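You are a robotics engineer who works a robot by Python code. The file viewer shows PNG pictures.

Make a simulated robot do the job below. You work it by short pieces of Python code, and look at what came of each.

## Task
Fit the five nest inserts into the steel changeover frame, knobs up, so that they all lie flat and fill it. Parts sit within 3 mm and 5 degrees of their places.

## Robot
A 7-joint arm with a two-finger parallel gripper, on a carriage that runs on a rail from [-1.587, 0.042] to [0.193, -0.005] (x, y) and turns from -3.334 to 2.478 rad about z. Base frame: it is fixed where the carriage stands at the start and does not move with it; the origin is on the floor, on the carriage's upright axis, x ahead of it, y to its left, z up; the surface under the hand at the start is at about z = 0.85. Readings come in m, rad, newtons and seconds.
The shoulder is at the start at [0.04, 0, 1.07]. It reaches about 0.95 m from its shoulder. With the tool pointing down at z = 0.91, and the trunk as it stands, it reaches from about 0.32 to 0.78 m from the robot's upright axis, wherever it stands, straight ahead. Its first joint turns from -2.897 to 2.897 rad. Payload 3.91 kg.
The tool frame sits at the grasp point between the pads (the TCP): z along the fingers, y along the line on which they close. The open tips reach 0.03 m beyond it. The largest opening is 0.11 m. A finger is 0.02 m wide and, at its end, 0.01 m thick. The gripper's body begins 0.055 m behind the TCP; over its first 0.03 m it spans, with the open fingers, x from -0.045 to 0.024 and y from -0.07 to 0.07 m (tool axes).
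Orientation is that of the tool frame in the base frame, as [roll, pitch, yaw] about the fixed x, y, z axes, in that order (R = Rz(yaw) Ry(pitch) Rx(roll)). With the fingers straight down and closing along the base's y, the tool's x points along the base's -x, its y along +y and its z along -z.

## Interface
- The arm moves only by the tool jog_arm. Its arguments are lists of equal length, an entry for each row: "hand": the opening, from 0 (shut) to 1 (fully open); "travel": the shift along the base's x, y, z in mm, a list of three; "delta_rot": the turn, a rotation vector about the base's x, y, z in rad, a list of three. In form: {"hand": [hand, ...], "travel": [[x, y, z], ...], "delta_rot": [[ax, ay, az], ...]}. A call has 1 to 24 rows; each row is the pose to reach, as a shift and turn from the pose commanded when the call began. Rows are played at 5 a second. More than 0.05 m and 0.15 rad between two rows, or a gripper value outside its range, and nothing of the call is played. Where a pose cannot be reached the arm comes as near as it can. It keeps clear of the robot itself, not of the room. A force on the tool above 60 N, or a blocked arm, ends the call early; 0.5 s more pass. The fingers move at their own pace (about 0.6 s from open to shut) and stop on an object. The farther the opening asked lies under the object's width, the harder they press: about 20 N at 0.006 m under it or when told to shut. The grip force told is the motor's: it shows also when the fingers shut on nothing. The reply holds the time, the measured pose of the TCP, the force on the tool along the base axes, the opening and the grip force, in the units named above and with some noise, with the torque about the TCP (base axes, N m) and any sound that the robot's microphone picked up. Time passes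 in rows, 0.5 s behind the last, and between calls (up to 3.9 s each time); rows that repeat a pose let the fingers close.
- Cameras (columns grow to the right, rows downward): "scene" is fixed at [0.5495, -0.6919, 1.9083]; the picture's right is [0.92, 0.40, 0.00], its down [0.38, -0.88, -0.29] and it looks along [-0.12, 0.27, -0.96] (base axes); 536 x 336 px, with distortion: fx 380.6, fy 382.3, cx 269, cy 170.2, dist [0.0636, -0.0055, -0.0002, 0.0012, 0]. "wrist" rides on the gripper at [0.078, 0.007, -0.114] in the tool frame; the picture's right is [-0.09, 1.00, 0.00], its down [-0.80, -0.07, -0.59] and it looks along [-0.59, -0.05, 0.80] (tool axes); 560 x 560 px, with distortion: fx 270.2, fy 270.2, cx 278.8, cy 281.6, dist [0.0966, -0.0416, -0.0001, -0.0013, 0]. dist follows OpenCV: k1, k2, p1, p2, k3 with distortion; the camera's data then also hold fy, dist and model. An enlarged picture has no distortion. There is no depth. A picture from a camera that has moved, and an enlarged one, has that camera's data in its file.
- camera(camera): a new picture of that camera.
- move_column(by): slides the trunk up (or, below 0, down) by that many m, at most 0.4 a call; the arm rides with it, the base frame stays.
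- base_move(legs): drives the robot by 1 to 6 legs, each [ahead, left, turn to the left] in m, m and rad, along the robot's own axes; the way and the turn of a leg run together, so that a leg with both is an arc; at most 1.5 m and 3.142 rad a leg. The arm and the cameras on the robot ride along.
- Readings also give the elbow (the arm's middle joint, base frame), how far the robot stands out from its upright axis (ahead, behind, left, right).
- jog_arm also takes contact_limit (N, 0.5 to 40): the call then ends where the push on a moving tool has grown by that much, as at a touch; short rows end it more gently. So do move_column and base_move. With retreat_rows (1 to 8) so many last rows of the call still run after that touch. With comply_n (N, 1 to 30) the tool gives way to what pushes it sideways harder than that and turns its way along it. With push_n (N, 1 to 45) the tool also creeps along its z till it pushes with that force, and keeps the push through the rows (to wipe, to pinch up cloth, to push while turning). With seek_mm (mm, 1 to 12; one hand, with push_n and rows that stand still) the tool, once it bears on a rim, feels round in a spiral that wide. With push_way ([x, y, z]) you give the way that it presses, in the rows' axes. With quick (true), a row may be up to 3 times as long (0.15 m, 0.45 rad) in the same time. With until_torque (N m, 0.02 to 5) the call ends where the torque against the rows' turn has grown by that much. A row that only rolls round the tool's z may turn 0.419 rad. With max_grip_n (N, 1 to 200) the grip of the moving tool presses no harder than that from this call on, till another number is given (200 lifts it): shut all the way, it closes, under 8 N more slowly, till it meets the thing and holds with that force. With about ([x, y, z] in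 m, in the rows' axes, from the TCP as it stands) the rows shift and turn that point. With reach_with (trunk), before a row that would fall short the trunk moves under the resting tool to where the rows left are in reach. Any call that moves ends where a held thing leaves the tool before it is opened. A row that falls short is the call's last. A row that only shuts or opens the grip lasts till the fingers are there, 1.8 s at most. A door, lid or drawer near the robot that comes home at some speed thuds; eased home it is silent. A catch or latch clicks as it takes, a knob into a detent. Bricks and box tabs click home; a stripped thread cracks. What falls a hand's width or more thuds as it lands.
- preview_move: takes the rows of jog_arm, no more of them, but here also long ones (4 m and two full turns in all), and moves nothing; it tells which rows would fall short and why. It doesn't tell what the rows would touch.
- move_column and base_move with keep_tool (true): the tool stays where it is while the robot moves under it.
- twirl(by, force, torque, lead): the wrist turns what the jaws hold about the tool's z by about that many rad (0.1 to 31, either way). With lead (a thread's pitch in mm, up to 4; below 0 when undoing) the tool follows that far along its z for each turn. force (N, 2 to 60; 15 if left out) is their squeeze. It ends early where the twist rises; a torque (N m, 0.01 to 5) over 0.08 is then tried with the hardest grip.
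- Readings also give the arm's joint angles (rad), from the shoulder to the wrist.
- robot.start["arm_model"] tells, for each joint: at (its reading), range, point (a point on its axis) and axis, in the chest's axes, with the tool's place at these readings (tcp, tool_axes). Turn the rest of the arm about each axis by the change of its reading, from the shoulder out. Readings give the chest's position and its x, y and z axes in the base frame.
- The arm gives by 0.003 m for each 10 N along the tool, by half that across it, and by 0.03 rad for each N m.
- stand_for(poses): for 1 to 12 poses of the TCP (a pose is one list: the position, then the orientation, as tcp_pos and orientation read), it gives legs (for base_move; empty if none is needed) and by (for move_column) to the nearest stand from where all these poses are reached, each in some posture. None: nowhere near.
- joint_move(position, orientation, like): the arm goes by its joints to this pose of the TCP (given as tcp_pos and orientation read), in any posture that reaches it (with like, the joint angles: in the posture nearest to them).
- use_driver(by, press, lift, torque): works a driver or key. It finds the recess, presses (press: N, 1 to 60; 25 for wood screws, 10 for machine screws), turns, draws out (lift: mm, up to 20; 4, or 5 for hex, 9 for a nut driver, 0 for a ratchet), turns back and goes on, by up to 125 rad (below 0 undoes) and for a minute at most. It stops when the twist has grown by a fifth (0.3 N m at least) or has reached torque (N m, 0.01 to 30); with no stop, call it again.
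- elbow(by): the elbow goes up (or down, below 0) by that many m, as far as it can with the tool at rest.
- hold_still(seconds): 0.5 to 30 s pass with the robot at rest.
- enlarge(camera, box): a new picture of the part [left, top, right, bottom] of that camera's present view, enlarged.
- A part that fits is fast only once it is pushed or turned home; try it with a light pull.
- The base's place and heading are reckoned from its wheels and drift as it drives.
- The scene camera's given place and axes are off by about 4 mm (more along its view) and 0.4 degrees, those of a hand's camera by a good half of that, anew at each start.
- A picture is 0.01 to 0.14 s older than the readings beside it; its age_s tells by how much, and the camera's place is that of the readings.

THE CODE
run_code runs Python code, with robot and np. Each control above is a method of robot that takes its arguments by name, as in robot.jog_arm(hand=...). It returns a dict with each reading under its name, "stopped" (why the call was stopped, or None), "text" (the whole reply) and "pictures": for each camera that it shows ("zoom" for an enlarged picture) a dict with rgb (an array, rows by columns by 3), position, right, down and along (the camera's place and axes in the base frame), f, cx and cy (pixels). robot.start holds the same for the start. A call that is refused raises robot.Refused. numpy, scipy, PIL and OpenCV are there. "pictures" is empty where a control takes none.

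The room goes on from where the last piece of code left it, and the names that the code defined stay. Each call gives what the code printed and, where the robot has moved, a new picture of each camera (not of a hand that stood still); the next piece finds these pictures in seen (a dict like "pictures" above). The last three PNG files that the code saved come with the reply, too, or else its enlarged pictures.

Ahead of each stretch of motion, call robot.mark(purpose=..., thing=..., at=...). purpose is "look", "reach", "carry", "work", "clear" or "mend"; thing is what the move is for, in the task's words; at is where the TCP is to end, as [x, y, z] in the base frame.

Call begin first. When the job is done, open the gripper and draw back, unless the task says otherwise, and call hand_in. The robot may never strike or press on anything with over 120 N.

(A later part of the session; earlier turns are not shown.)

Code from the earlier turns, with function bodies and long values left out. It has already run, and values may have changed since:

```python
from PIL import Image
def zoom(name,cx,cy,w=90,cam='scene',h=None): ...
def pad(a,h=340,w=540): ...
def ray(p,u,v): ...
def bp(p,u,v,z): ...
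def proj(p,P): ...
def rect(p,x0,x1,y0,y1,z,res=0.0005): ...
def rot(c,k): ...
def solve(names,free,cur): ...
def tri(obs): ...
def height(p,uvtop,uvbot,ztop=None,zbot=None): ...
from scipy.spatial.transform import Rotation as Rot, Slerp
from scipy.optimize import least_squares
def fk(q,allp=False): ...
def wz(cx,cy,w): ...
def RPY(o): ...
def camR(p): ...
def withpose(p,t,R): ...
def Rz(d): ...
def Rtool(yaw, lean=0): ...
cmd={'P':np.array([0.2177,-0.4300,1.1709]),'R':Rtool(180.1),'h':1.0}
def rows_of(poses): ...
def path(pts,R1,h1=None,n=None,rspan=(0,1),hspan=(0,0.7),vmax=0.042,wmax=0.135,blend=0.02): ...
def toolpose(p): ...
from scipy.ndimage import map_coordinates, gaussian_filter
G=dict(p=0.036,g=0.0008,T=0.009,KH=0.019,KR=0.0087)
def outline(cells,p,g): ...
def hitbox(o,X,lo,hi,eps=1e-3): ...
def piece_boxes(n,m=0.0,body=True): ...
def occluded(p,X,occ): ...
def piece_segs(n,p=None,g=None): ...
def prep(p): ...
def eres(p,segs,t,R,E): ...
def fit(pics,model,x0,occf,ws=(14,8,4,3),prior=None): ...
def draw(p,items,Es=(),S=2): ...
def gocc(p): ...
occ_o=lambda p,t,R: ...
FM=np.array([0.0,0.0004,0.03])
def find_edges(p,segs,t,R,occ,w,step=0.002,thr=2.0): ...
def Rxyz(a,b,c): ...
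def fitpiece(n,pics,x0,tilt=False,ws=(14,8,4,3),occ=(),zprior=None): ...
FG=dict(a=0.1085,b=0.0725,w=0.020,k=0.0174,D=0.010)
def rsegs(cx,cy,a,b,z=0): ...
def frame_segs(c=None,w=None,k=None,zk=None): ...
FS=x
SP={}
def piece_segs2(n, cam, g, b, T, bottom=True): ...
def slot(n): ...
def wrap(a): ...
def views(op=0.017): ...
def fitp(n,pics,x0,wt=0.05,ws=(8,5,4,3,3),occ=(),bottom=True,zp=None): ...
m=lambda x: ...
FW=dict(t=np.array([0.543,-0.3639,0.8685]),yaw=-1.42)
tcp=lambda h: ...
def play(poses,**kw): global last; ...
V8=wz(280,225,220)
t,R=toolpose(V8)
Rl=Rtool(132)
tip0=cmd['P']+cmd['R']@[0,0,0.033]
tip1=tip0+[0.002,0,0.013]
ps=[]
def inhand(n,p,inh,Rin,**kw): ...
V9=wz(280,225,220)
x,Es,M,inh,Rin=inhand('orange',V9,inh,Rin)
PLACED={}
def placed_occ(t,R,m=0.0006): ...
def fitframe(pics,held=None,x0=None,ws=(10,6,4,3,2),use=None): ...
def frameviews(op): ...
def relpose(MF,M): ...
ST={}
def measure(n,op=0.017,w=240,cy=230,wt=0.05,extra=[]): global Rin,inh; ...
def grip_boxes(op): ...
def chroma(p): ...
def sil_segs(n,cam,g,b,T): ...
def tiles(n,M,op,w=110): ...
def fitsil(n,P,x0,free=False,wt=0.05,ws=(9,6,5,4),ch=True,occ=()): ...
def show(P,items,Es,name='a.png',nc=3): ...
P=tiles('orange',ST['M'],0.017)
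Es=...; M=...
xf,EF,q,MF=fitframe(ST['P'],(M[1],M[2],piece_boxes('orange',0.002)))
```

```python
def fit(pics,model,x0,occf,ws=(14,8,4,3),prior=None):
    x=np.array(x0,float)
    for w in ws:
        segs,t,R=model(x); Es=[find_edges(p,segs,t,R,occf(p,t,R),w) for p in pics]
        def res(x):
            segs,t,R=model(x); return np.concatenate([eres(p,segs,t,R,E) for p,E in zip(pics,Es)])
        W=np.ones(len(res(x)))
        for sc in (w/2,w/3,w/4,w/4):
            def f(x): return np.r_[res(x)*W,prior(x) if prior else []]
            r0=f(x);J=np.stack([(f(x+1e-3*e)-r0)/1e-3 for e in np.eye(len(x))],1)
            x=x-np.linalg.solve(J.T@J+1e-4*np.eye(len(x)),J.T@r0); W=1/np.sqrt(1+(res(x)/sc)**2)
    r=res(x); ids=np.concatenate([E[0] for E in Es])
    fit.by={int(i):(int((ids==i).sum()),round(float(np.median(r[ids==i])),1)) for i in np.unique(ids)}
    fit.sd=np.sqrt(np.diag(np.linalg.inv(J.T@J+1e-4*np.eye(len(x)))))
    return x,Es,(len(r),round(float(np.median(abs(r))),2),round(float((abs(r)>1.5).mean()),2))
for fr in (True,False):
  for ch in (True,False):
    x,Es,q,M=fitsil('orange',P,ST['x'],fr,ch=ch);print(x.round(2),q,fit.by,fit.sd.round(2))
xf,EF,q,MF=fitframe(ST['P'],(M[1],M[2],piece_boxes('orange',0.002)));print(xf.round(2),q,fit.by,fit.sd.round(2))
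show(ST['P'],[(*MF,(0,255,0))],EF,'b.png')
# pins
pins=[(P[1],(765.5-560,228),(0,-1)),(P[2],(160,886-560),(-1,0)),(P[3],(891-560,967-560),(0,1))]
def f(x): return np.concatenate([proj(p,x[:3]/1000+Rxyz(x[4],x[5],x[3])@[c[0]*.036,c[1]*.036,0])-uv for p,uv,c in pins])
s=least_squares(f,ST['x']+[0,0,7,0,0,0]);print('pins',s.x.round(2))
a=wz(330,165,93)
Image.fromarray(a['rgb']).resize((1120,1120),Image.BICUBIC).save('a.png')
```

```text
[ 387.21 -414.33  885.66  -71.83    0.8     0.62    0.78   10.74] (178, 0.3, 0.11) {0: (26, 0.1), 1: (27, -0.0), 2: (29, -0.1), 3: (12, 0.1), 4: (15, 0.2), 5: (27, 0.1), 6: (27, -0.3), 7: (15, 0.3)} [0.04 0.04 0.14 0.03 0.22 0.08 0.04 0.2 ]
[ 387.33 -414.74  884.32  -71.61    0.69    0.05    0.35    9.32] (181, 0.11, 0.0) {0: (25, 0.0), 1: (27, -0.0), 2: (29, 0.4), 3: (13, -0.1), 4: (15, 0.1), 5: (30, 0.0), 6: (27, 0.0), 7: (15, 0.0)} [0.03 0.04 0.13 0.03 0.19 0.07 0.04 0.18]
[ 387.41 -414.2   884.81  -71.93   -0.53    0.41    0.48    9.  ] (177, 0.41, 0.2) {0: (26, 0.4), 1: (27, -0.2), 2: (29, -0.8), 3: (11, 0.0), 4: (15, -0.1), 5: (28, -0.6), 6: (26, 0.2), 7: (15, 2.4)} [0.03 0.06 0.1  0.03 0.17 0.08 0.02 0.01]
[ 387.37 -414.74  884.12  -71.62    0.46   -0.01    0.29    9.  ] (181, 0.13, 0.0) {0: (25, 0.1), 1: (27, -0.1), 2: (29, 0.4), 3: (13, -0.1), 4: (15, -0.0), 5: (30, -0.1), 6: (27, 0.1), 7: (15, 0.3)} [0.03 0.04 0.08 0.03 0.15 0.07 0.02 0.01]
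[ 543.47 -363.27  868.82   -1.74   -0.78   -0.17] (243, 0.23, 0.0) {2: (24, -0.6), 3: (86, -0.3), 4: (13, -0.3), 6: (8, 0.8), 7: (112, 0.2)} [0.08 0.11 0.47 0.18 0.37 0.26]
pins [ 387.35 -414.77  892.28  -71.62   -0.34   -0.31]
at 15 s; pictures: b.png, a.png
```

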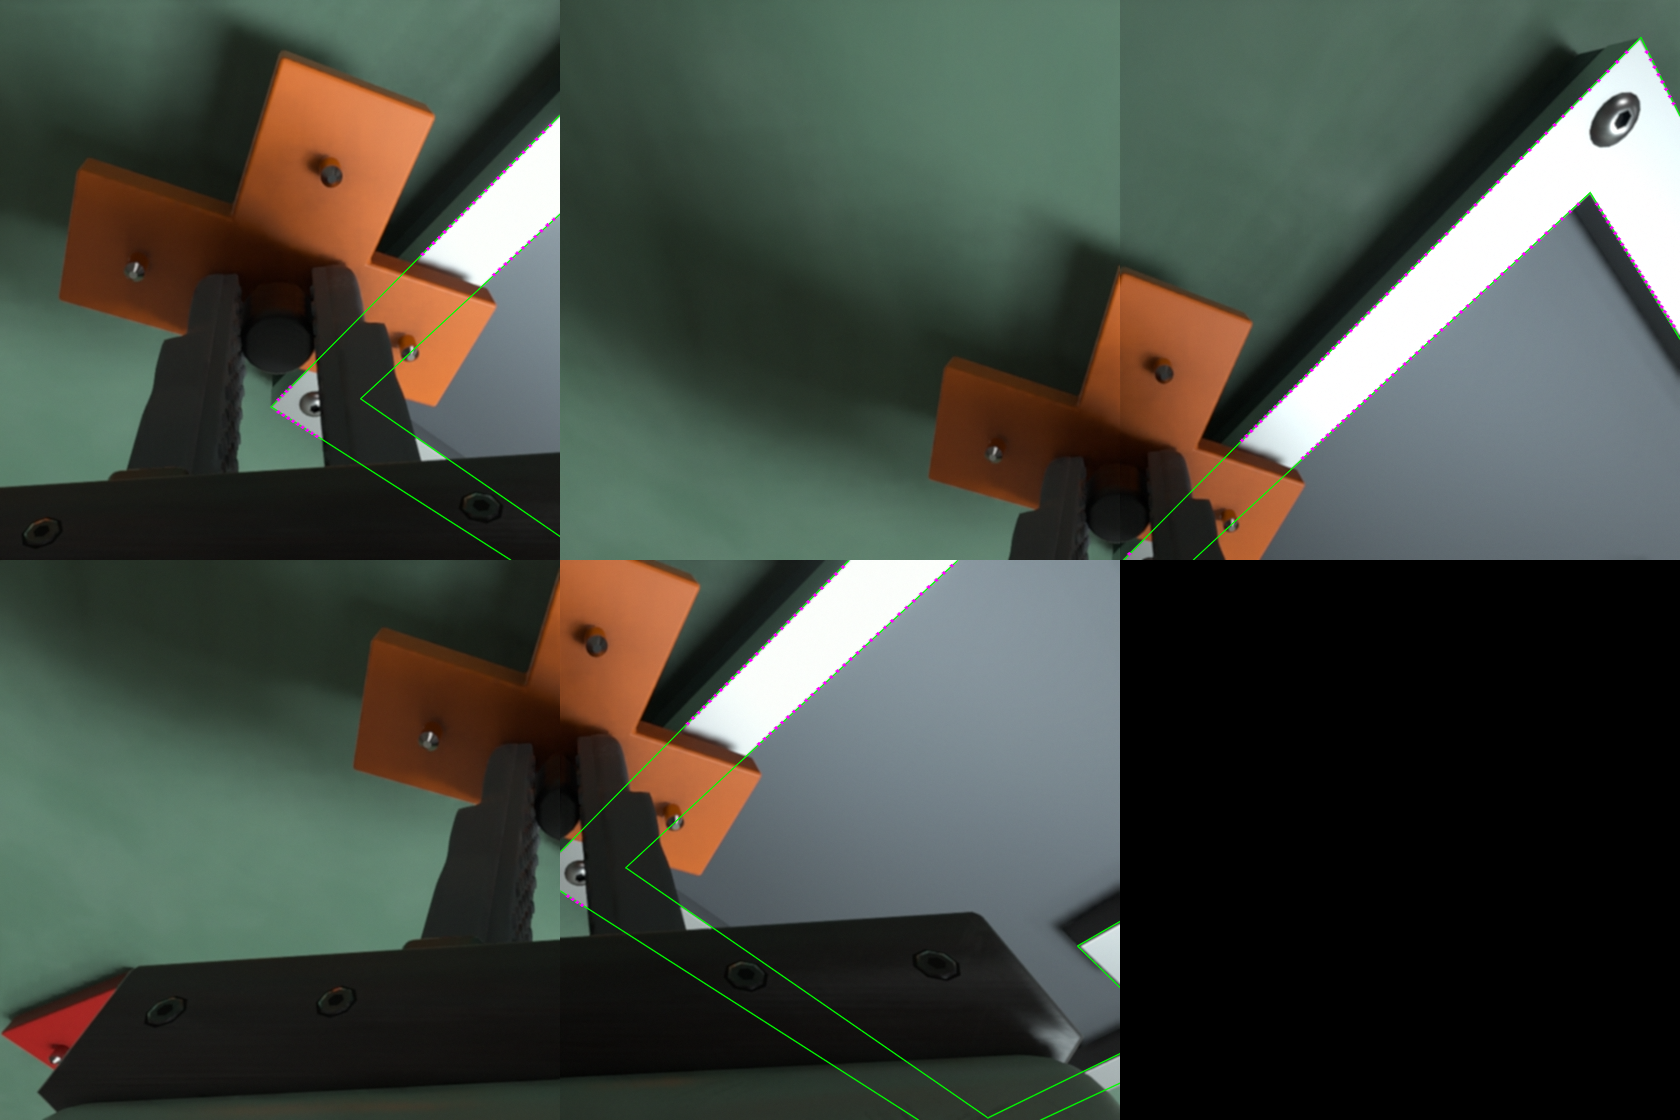

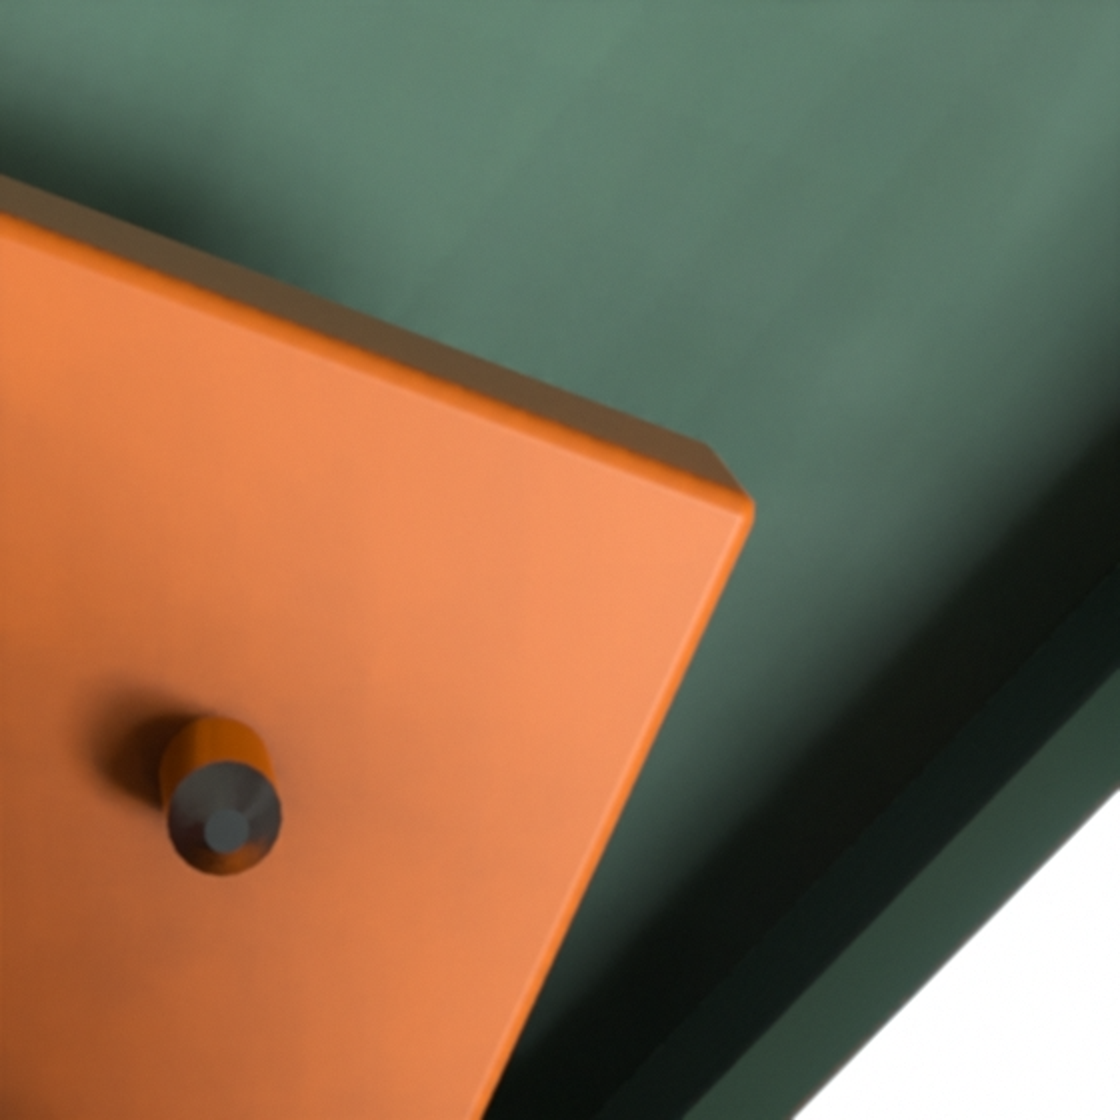

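```python
G.update(g=0.00035,T=0.0093)
x,Es,q,M=fitsil('orange',P,[387.35,-414.75,884.3,-71.62,0,0],ch=False);t,R=toolpose(P[0]);inh,Rin=R.T@(M[1]-t),R.T@M[2]
def ftiles(MF,op,held=None,w=150):
    raw=robot.camera(camera='wrist')['pictures']['wrist'];raw['op']=op
    X=np.concatenate([np.linspace(a,b,int(np.linalg.norm(b-a)/0.003)) for a,b in frame_segs()])@MF[2].T+MF[1]
    d=(X-raw['position'])@camR(raw);X=X[(d[:,2]>0)&(np.hypot(d[:,0],d[:,1])<1.5*d[:,2])]
    X=X[~occluded(raw,X,gocc(raw)+([held] if held else []))];uv=proj(raw,X);uv=uv[(uv.min(1)>5)&(uv.max(1)<555)]
    P=[];C=np.array([(a,b) for a in np.linspace(w/2,560-w/2,22) for b in np.linspace(w/2,560-w/2,22)])
    while len(uv)>3 and len(P)<12:
        I=abs(C[:,None]-uv[None]).max(2)<w/2-5;k=I.sum(1).argmax()
        if I[k].sum()<4:break
        p=wz(*C[k],w);p['op']=op;P.append(p);uv=uv[~I[k]]
    return P
def x_of(t,Rw):
    yaw=np.degrees(np.arctan2(Rw[1,0],Rw[0,0])); e=Rot.from_matrix(Rw@Rz(-yaw)).as_euler('xyz',degrees=True); return np.r_[t*1000,yaw+e[2],e[0],e[1]]
def M_of(x): return (None,np.array(x[:3])/1000,Rxyz(x[4],x[5],x[3]))
def getframe(op,held=None):
    raw=robot.camera(camera='wrist')['pictures']['wrist'];raw['op']=op
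    xf,EF,q,MF=fitframe([raw],held,ws=(5,4,3,2))
    PF=ftiles(MF,op,held)
    xf,EF,q,MF=fitframe(PF,held,x0=xf,ws=(8,6,5,4,3))
    print('frame',xf.round(2),q,fit.by,'sd',fit.sd.round(2))
    return xf,EF,MF,PF
HIST=[]
def measure(n,op=0.017,coarse=False,wt=2.0,showall=False):
    global inh,Rin
    V=wz(280,205,300);V['op']=op;t,R=toolpose(V)
    x=x_of(t+R@inh,R@Rin)
    if coarse: x,Es,q,M=fitp(n,[V],x,wt=20,ws=(10,6,4,3))
    P=tiles(n,M_of(x),op)
    x,Es,q,M=fitsil(n,P,x,ch=False,wt=wt,ws=(7,5,4,3));inh,Rin=R.T@(M[1]-t),R.T@M[2]
    print(n,x.round(2),q,fit.by,'\n in hand',(inh*1000).round(2),Rot.from_matrix(Rtool(180)@Rin).as_euler('zyx',degrees=True).round(2))
    xf,EF,MF,PF=getframe(op,(M[1],M[2],piece_boxes(n,0.0015)))
    rel=relpose(MF,M);s,sy=slot(n);err=rel-np.r_[s*1000,sy,0,0];err[3]=wrap(err[3])
    print('ERR (x,y,z,yaw,tx,ty)',err.round(2))
    ST.update(V=V,P=P,PF=PF,M=M,MF=MF,xf=xf,x=x,rel=rel,err=err,Es=Es,EF=EF,n=n,cmd=dict(cmd));HIST.append(dict(ST))
    Image.fromarray(draw(V,[(*M,(0,255,255)),(*MF,(0,255,0))])).save('a.png')
    if showall: show(P,[(*M,(0,255,255))],Es,'b.png');show(PF,[(*MF,(0,255,0))],EF,'c.png')
    return err
tgt=cmd['P']+np.array([488.0-387.35,-415.9+414.75,-3.2])/1000; R1=Rz(-91.5+71.62)@cmd['R']
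ps=path([tgt+[0,0,0.005],tgt],R1,n=8,rspan=(0,0.85),blend=0.008)
robot.mark(purpose='carry',thing='orange nest insert',at=(tgt-[0,0,0.012]).tolist())
r=play(ps)
if not r['stopped']: err=measure('orange',showall=True)
```

```text
{'stopped': None, 't': 17.0, 'tcp_pos': [0.4901, -0.416, 0.9148], 'orientation': [3.141, 0.002, 1.958], 'contact_force': [0.2, 0.4, -1.1], 'torque': [-0.01, -0.01, 0.0], 'opening': 0.0168, 'gripper_force': 20.1, 'joint angles': [0.649, 0.592, -0.461, 1.918, 0.386, 0.719, -0.148]} cmd [ 0.4887 -0.418   0.9127] [3.142 0.    1.957]
orange [ 487.97 -414.96  879.6   -91.59    0.37   -0.34    0.32    9.3 ] (182, 0.07, 0.0) {0: (24, -0.0), 1: (28, 0.0), 2: (29, -0.0), 3: (13, -0.0), 4: (15, -0.1), 5: (31, -0.1), 6: (27, 0.0), 7: (15, -0.1)} 
 in hand [-0.07  0.43 32.89] [-23.67   0.28   0.43]
frame [ 541.93 -363.32  867.57   -1.45    0.18   -0.23] (346, 0.23, 0.07) {0: (35, 0.2), 1: (29, -0.0), 2: (28, 0.0), 3: (48, -0.4), 4: (55, -0.1), 5: (17, -0.0), 7: (96, 0.1), 9: (9, 2.6), 10: (7, 2.6), 11: (22, 0.5)} sd [0.02 0.03 0.03 0.01 0.05 0.02]
ERR (x,y,z,yaw,tx,ty) [ 1.41  1.05 12.41 -0.14  0.19 -0.11]
at 17 s; pictures: scene, wrist, a.png, b.png, c.png
```

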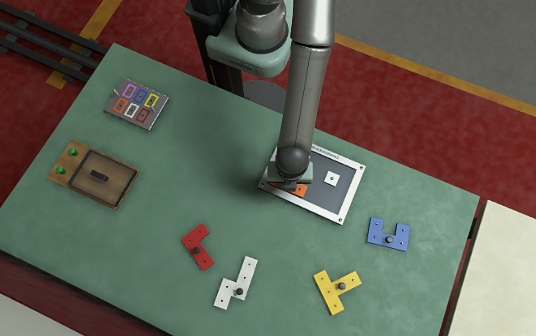

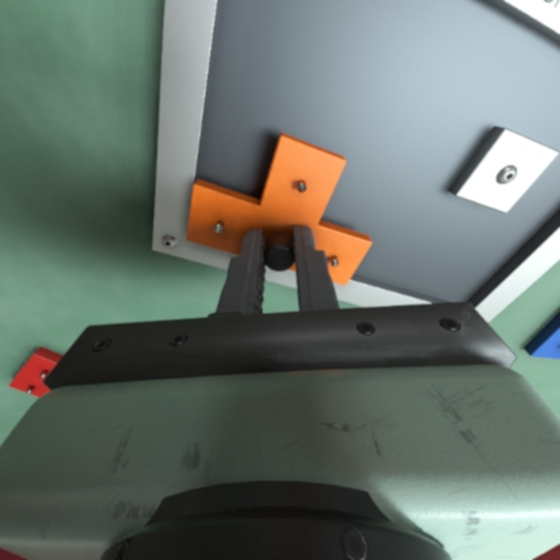

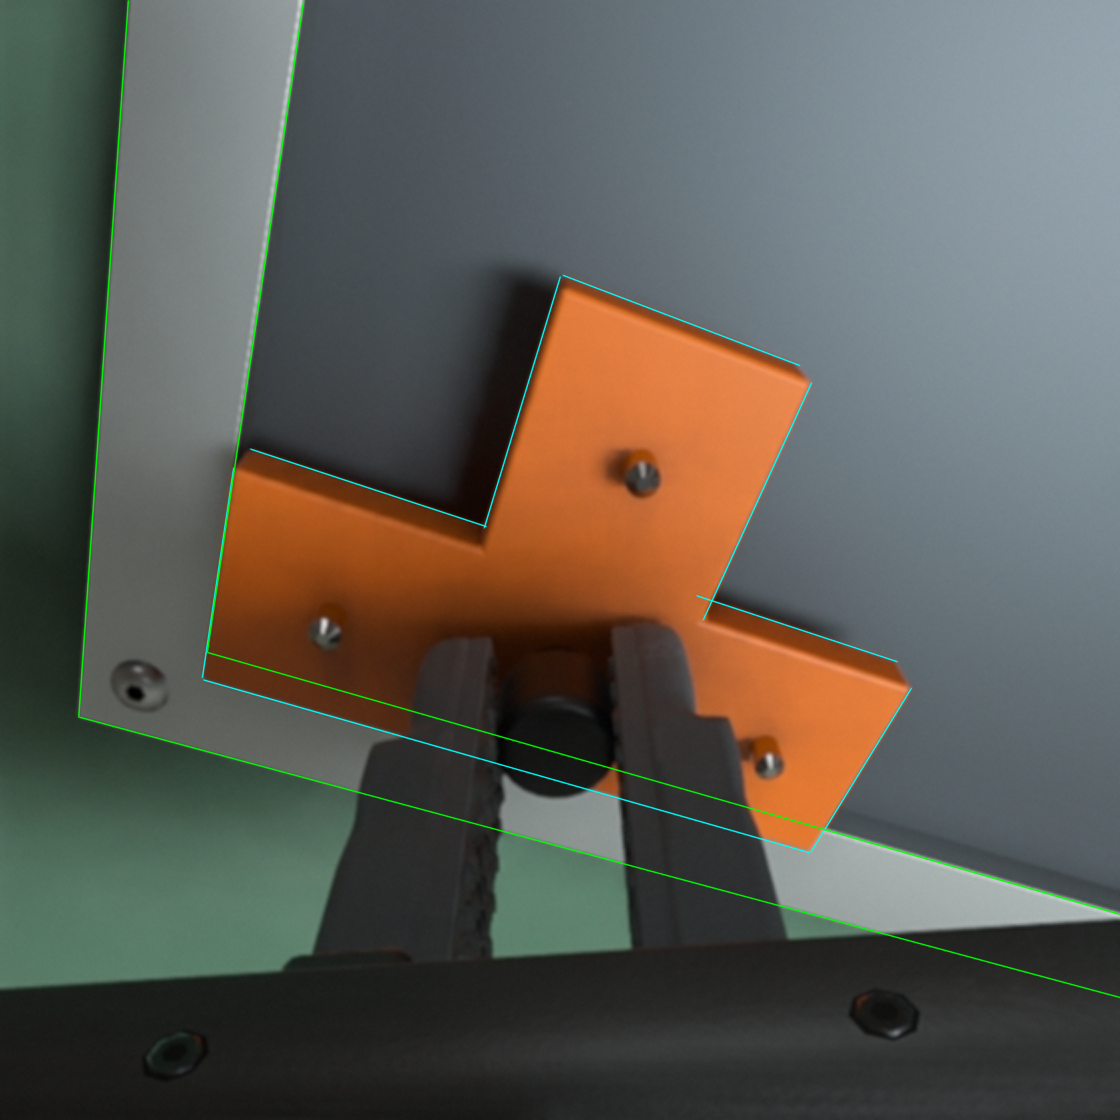

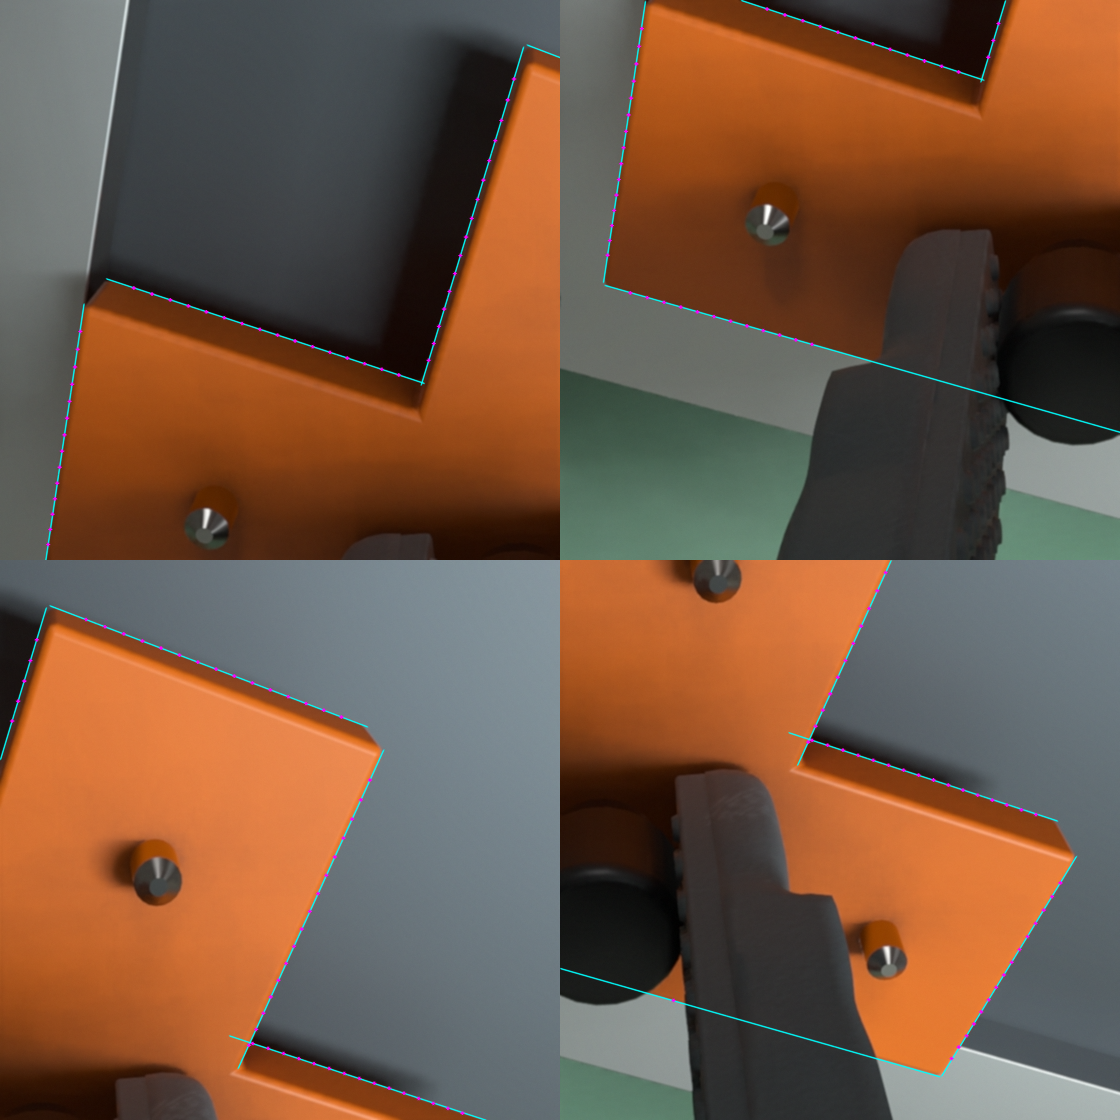

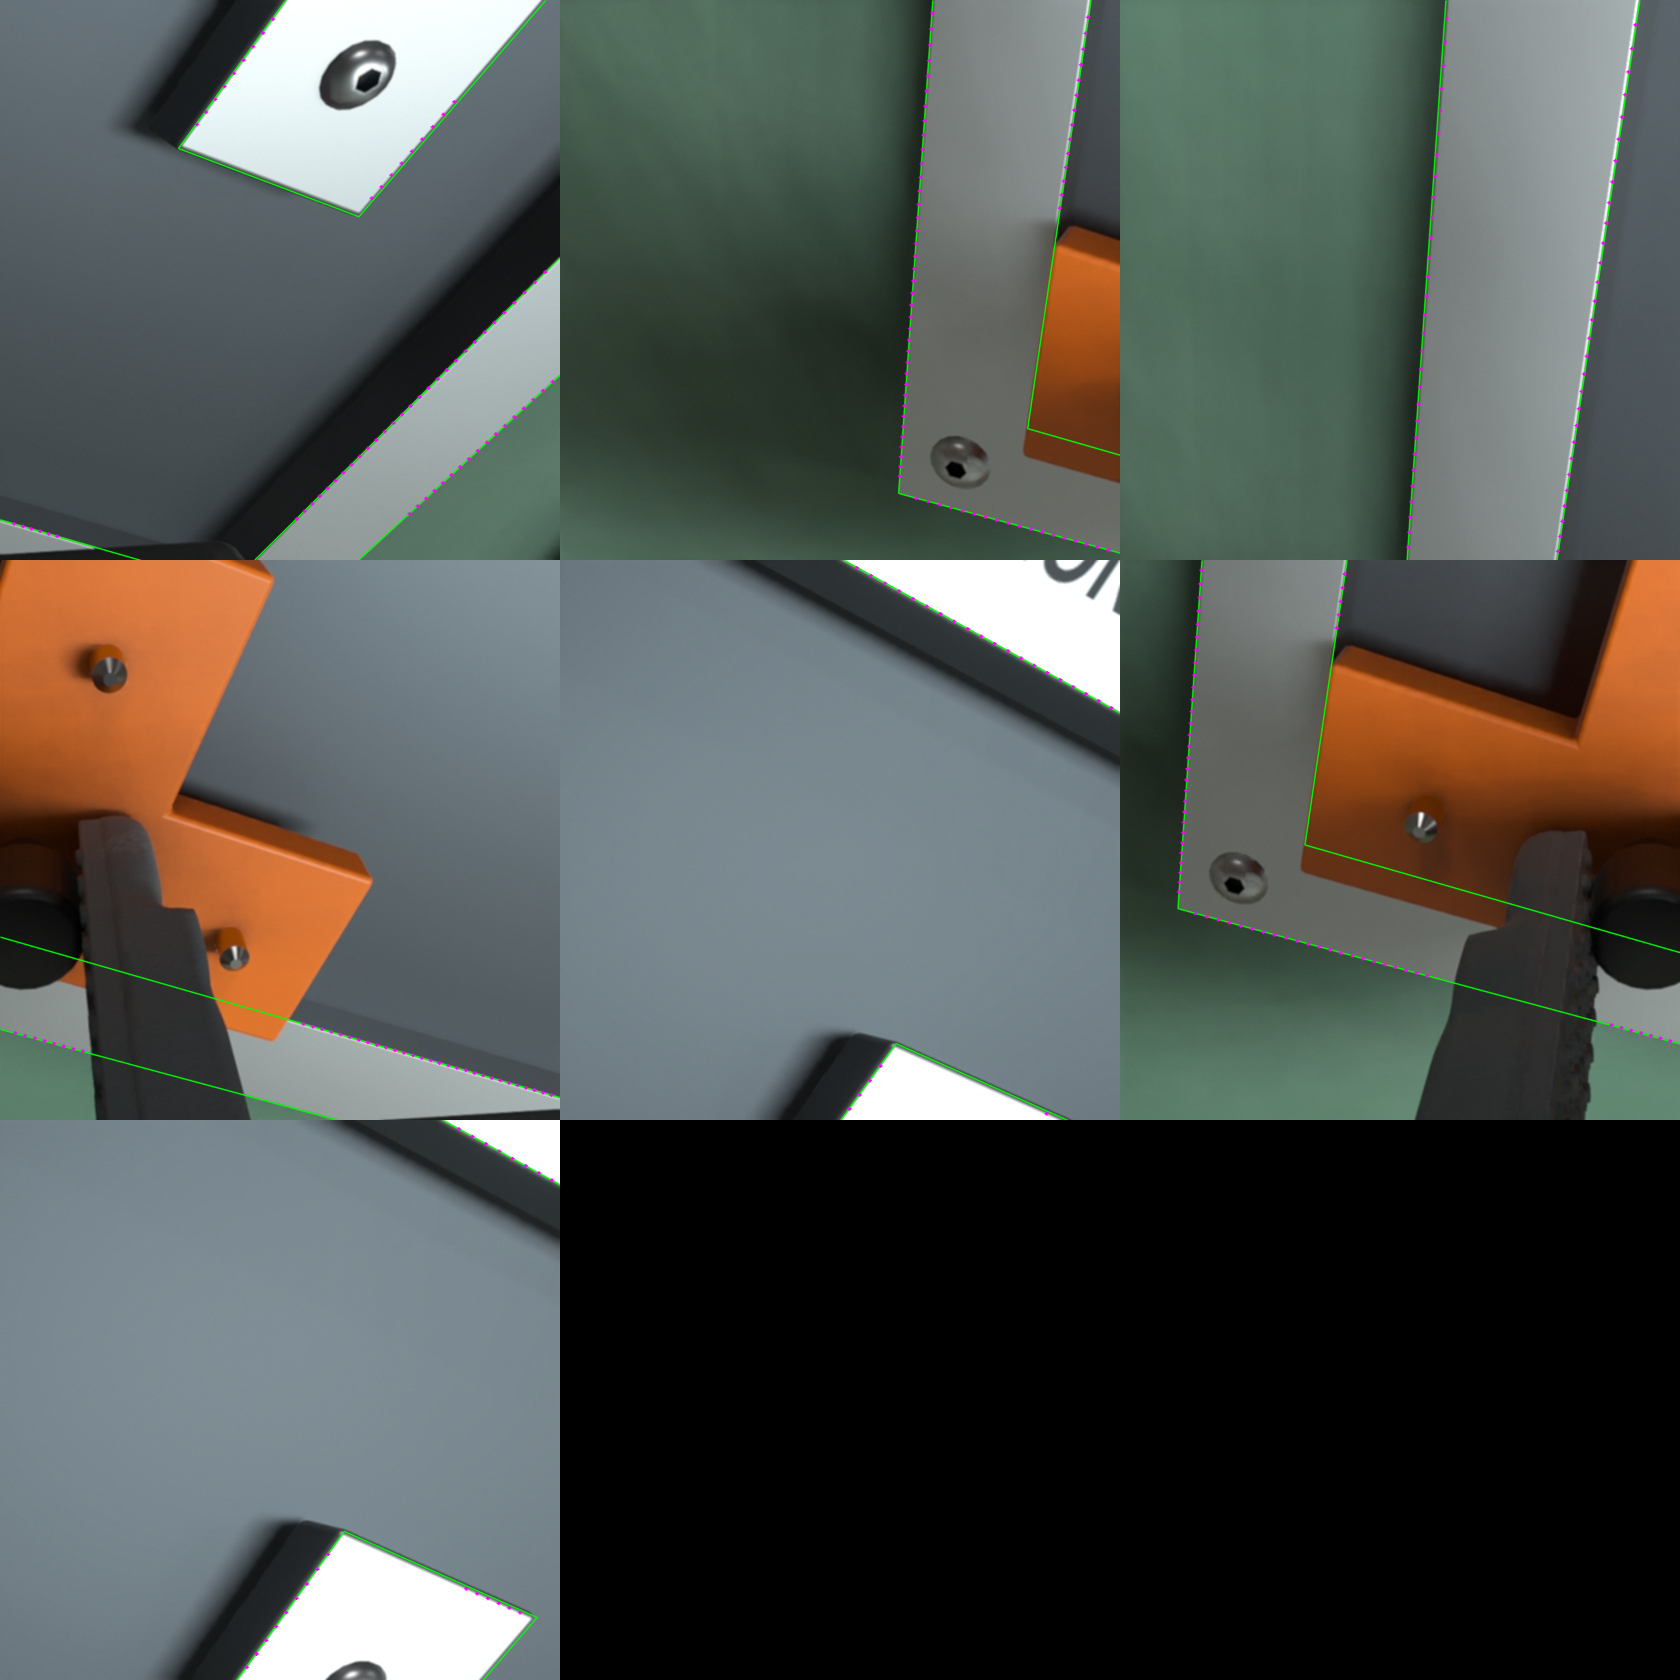

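```python
M=ST['M'];held=(M[1],M[2],piece_boxes('orange',0.0015))
m=lambda x:(frame_segs(x[6]/1000,x[7]/1000,x[8]/1000,x[9]/1000),x[:3]/1000,Rxyz(x[4],x[5],x[3]))
x,Es,q=fit(ST['PF'],m,np.r_[ST['xf'],.4,19.9,17.15,0],lambda p,t,R:gocc(p)+[held],ws=(5,4,3));print(x.round(2),q,fit.by,relpose(m(x),M).round(2))
FG['k']=0.01715
rel=relpose(m(x),M); e=rel[:2]+54
d=Rz(FW['yaw'])@np.r_[-e,0]/1000; P0=cmd['P'].copy();R0=cmd['R']
ps=[(P0+d*f+[0,0,-z/1000],Rz(0.14*f)@R0,0.0) for f,z in ((0.3,2),(0.6,5),(0.9,8),(1,10.5),(1,12),(1,13))]
robot.mark(purpose='carry',thing='orange nest insert',at=ps[-1][0].tolist())
r=play(ps,contact_limit=5)
err=measure('orange')
```

```text
[ 541.89 -363.24  867.35   -1.43   -0.03   -0.28    0.46   19.84   17.14    0.02] (392, 0.15, 0.0) {0: (35, 0.3), 1: (29, -0.0), 2: (28, -0.0), 3: (48, -0.0), 4: (55, -0.1), 5: (17, -0.1), 7: (96, -0.1), 8: (15, 0.1), 9: (18, -0.3), 10: (28, 0.2), 11: (23, -0.3)} [-52.55 -53.06  12.48 -90.16   0.4   -0.06]
{'stopped': "stopped in row 6: the force on the tool changed by as much as was asked; the commanded pose now lies on the row's line, as far along as the tool got", 't': 19.0, 'tcp_pos': [0.4876, -0.4171, 0.9013], 'orientation': [3.14, 0.002, 1.959], 'contact_force': [-0.4, 0.8, -0.7], 'torque': [-0.02, -0.05, 0.05], 'opening': 0.0168, 'gripper_force': 20.0, 'joint angles': [0.667, 0.614, -0.445, 1.922, 0.401, 0.693, -0.168]} cmd [ 0.4872 -0.4189  0.8997] [3.142 0.    1.959]
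["stopped in row 6: the force on the tool changed by as much as was asked; the commanded pose now lies on the row's line, as far along as the tool got"]
orange [ 486.08 -414.08  871.51  -91.97   -1.59    1.05    0.83    9.3 ] (161, 0.26, 0.12) {0: (26, 0.5), 1: (28, -0.2), 2: (23, 0.1), 3: (12, -2.6), 4: (15, 0.1), 5: (31, 0.0), 6: (26, 0.2)} 
 in hand [ 1.19  0.97 30.44] [-24.16  -0.95  -1.68]
frame [ 542.03 -362.08  869.58   -1.41   -0.04   -0.32] (222, 0.19, 0.03) {0: (19, -0.0), 1: (16, 0.0), 2: (6, -0.4), 3: (36, -0.2), 4: (29, -0.2), 5: (7, 0.2), 7: (61, 0.1), 8: (15, 0.1), 9: (9, -0.4), 10: (10, 0.3), 11: (14, -0.2)} sd [0.02 0.02 0.03 0.02 0.04 0.02]
ERR (x,y,z,yaw,tx,ty) [-0.64  0.64  2.21 -0.52 -1.58  1.34]
at 19 s; pictures: scene, wrist, a.png
```

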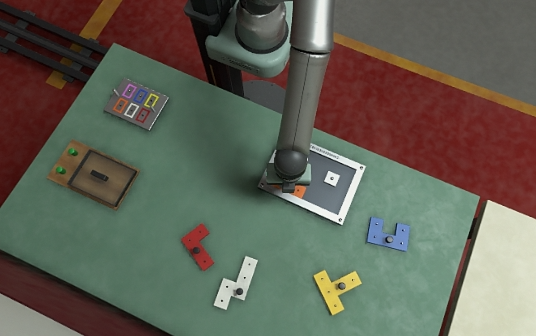

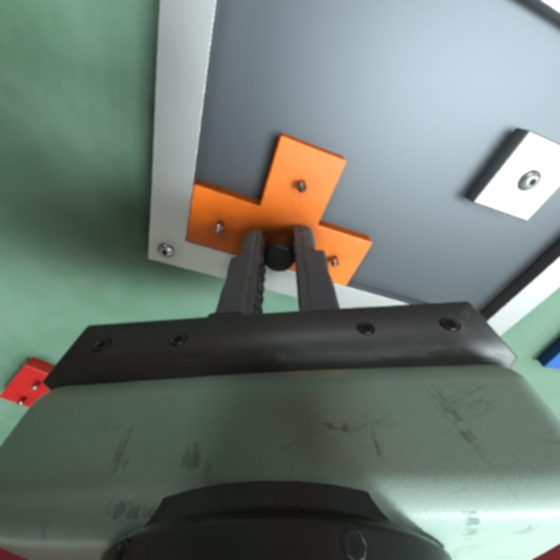

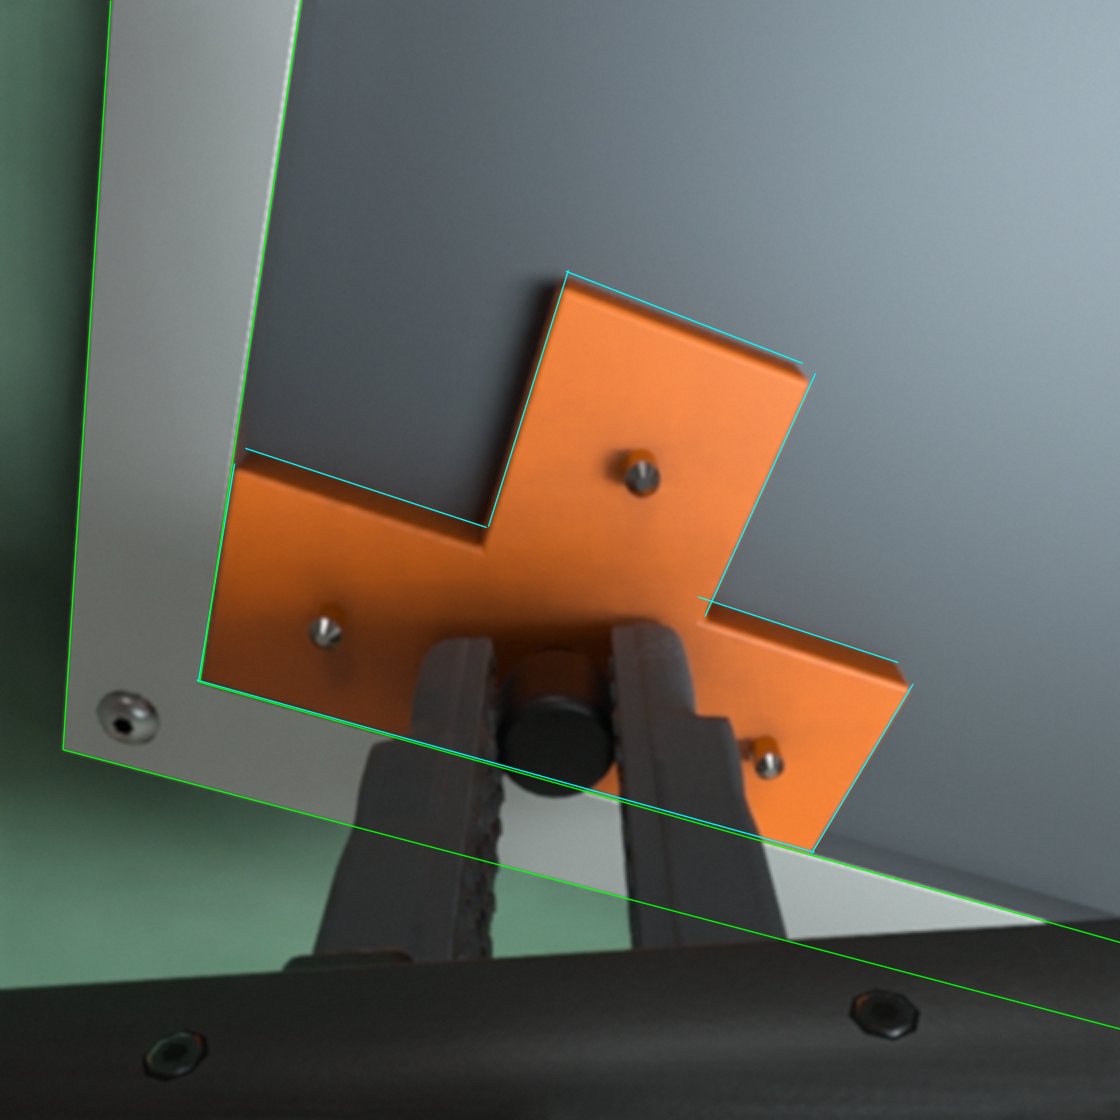

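```python
def inh_of(H):
    t,R=toolpose(H['V']);return R.T@(H['M'][1]-t),R.T@H['M'][2]
def errof(n,MF,M):
    rel=relpose(MF,M);s,sy=slot(n);err=rel-np.r_[s*1000,sy,0,0];err[3]=wrap(err[3]);return rel,err
inh,Rin=inh_of(HIST[-2]);t,R=toolpose(ST['V']);rel,err=errof('orange',ST['MF'],(None,t+R@inh,R@Rin));print(err.round(2))
a=wz(205,225,93);b=wz(340,270,93)
Image.fromarray(np.hstack([a['rgb'],b['rgb']])).save('a.png')
def s2w(x):
    d=Rz(FW['yaw']-FS[3])@np.r_[x[:2]-FS[:2],0]/1000
    return np.r_[FW['t'][:2]+d[:2],0.858],x[3]+FW['yaw']-FS[3]
FW['t']=np.array([0.5426,-0.3630,0.8685]);FG.update(c=0.00045,w=0.01985)
WP={n:s2w(SP[n]) for n in SP};print(WP)
for n,yaw,lean in (('yellow',125,15),('yellow',125,12),('white',115,15),('white',125,12),('blue',50,0),('blue',100,8),('red',180,0)):
    Rg=Rtool(yaw,lean)
    print(n,yaw,lean,robot.preview_move(**rows_of([(cmd['P']+[0,0,.04],cmd['R'],.3)]+[(WP[n][0]+[0,0,h]-Rg@FM,Rg,.3) for h in (0.06,0.004)]))['text'])
```

```text
[-0.64 -0.74 -0.24 -0.06  0.4  -0.1 ]
{'orange': (array([ 0.2697346 , -0.41405501,  0.858     ]), np.float64(-0.20984722623373386)), 'red': (array([ 0.33369143, -0.67651224,  0.858     ]), np.float64(-28.25731220280021)), 'white': (array([ 0.4834153, -0.7253365,  0.858    ]), np.float64(4.22218562685385)), 'yellow': (array([ 0.72074885, -0.60784537,  0.858     ]), np.float64(-41.551315493982095)), 'blue': (array([ 0.79680543, -0.44576344,  0.858     ]), np.float64(9.749206606596967))}
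yellow 125 15 every row is in reach
yellow 125 12 every row is in reach
white 115 15 every row is in reach
white 125 12 every row is in reach
blue 50 0 every row is in reach
blue 100 8 every row is in reach
red 180 0 every row is in reach
at 19 s; pictures: scene, wrist, a.png
```

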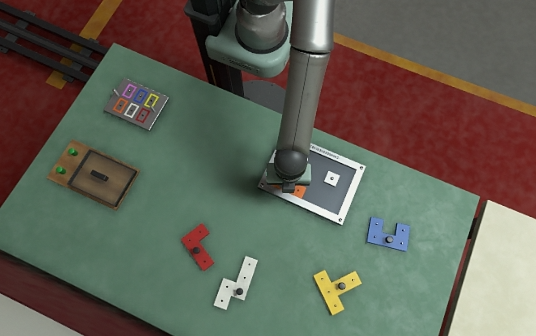

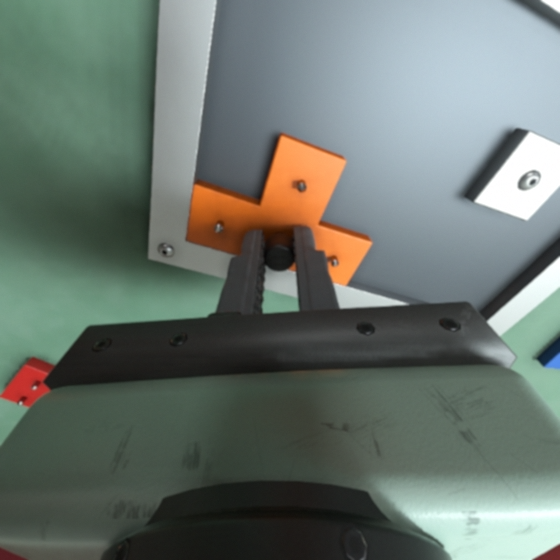

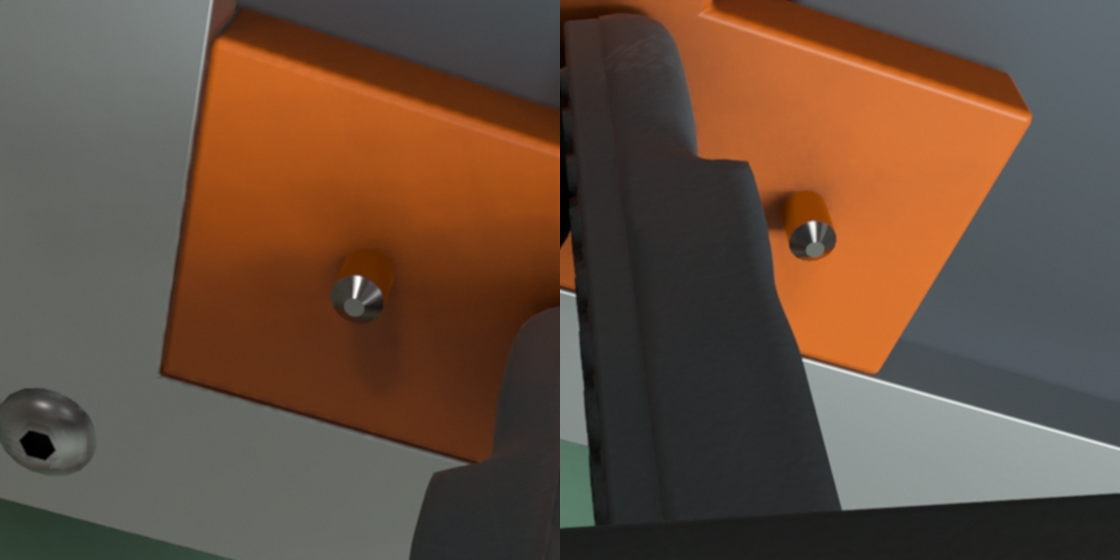

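```python
def seat(n,op=0.017):
    V=wz(280,205,300);V['op']=op;t,R=toolpose(V);M=(piece_segs(n),t+R@inh,R@Rin)
    xf,EF,MF,PF=getframe(op,(M[1],M[2],piece_boxes(n,0.0015)))
    rel,err=errof(n,MF,M);print('ERR',err.round(2))
    ST.update(V=V,PF=PF,M=M,MF=MF,xf=xf,rel=rel,err=err,EF=EF,n=n,cmd=dict(cmd))
    Image.fromarray(draw(V,[(*M,(0,255,255)),(*MF,(0,255,0))])).save('a.png')
    return err
tgt=cmd['P']+[0.0007,0,0]
robot.mark(purpose='carry',thing='orange nest insert',at=tgt.tolist())
r=play([(tgt,cmd['R'],0.0)]); err=seat('orange')
```

```text
{'stopped': None, 't': 19.6, 'tcp_pos': [0.4875, -0.4175, 0.9023], 'orientation': [3.14, 0.003, 1.955], 'contact_force': [0.0, -0.2, -0.7], 'torque': [0.01, -0.06, -0.01], 'opening': 0.0168, 'gripper_force': 19.6, 'joint angles': [0.665, 0.613, -0.447, 1.92, 0.4, 0.695, -0.166]} cmd [ 0.4879 -0.4189  0.8997] [3.142 0.    1.959]
frame [ 541.38 -363.49  869.2    -1.46   -0.06   -0.36] (224, 0.17, 0.0) {0: (20, 0.2), 1: (16, 0.0), 3: (37, -0.1), 4: (30, -0.1), 5: (7, -0.1), 7: (61, -0.0), 8: (15, 0.2), 9: (10, -0.5), 10: (10, 0.4), 11: (18, -0.0)} sd [0.02 0.03 0.03 0.02 0.04 0.02]
ERR [-0.63 -0.7   0.4  -0.11  0.47 -0.07]
at 20 s; pictures: scene, wrist, a.png
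```

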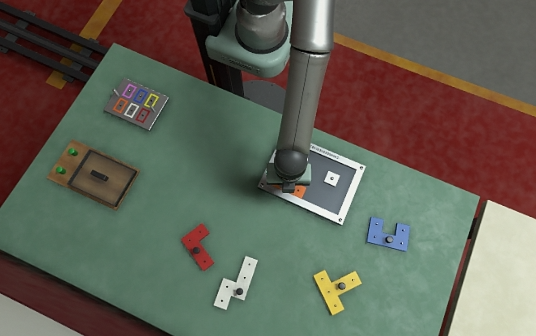

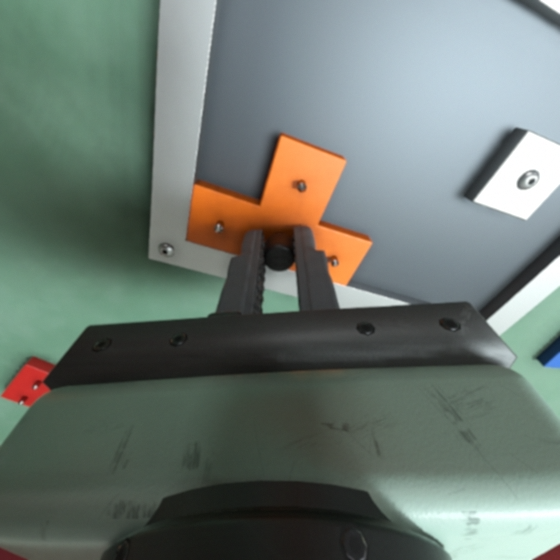

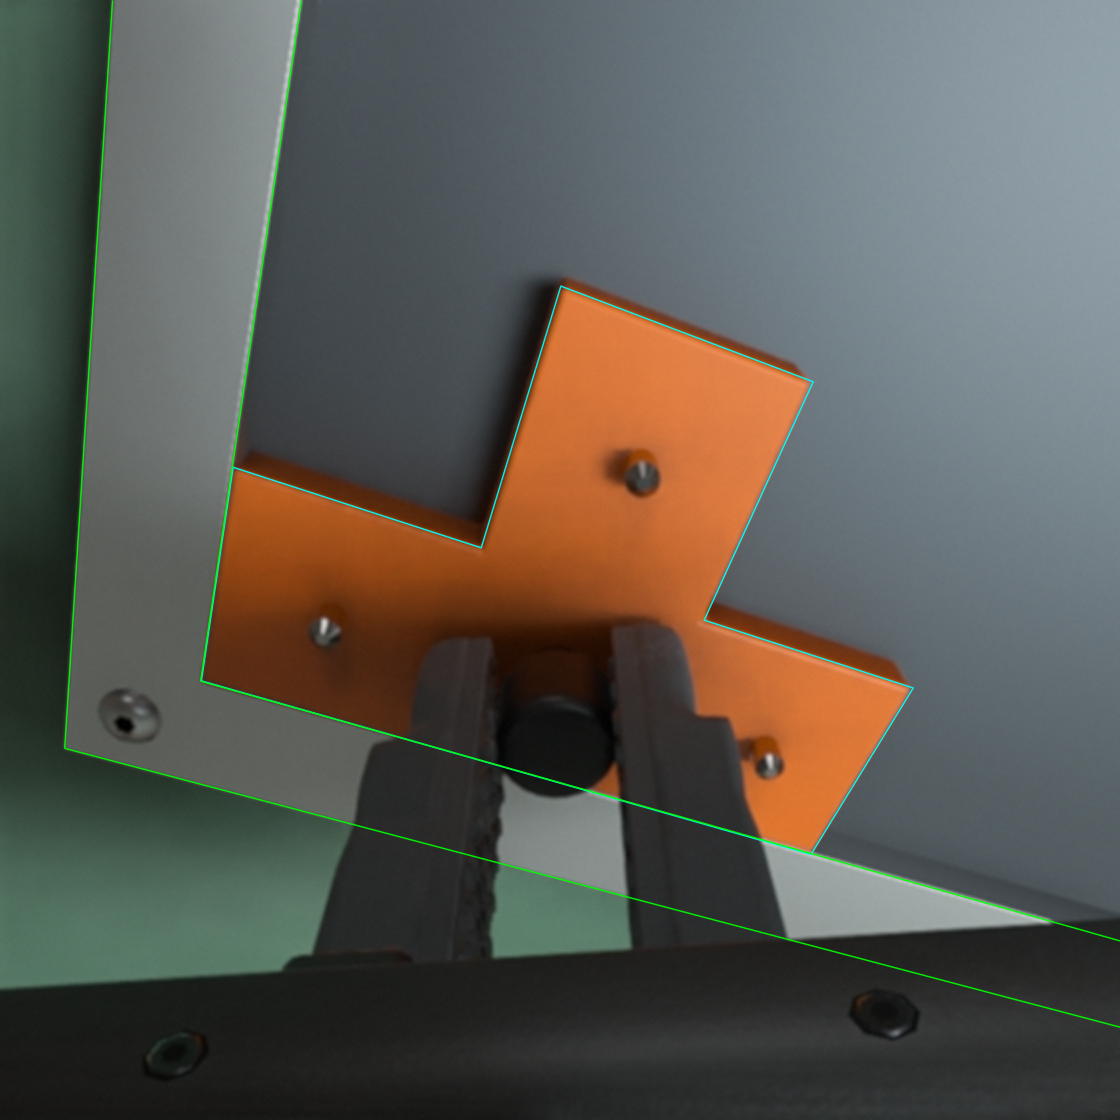

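```python
tgt=cmd['P']+[0.0007,0,-0.0004]
r=play([(tgt,cmd['R'],0.0)]); err=seat('orange')
```

```text
{'stopped': None, 't': 20.0, 'tcp_pos': [0.4877, -0.4181, 0.9007], 'orientation': [-3.141, 0.003, 1.955], 'contact_force': [-0.4, -0.5, -0.5], 'torque': [0.0, 0.0, -0.01], 'opening': 0.0168, 'gripper_force': 19.7, 'joint angles': [0.663, 0.613, -0.447, 1.92, 0.4, 0.695, -0.162]} cmd [ 0.4886 -0.4189  0.8993] [3.142 0.    1.959]
frame [ 542.47 -363.6   868.64   -1.51   -0.12   -0.35] (230, 0.17, 0.0) {0: (20, 0.2), 1: (17, 0.0), 2: (7, 0.2), 3: (37, -0.1), 4: (31, -0.1), 5: (8, 0.0), 7: (61, -0.0), 8: (15, 0.0), 9: (10, -0.6), 10: (10, -0.1), 11: (14, 0.1)} sd [0.02 0.02 0.03 0.02 0.04 0.02]
ERR [ 0.21 -0.3   0.26 -0.14  0.46 -0.05]
at 20 s; pictures: scene, wrist, a.png
```

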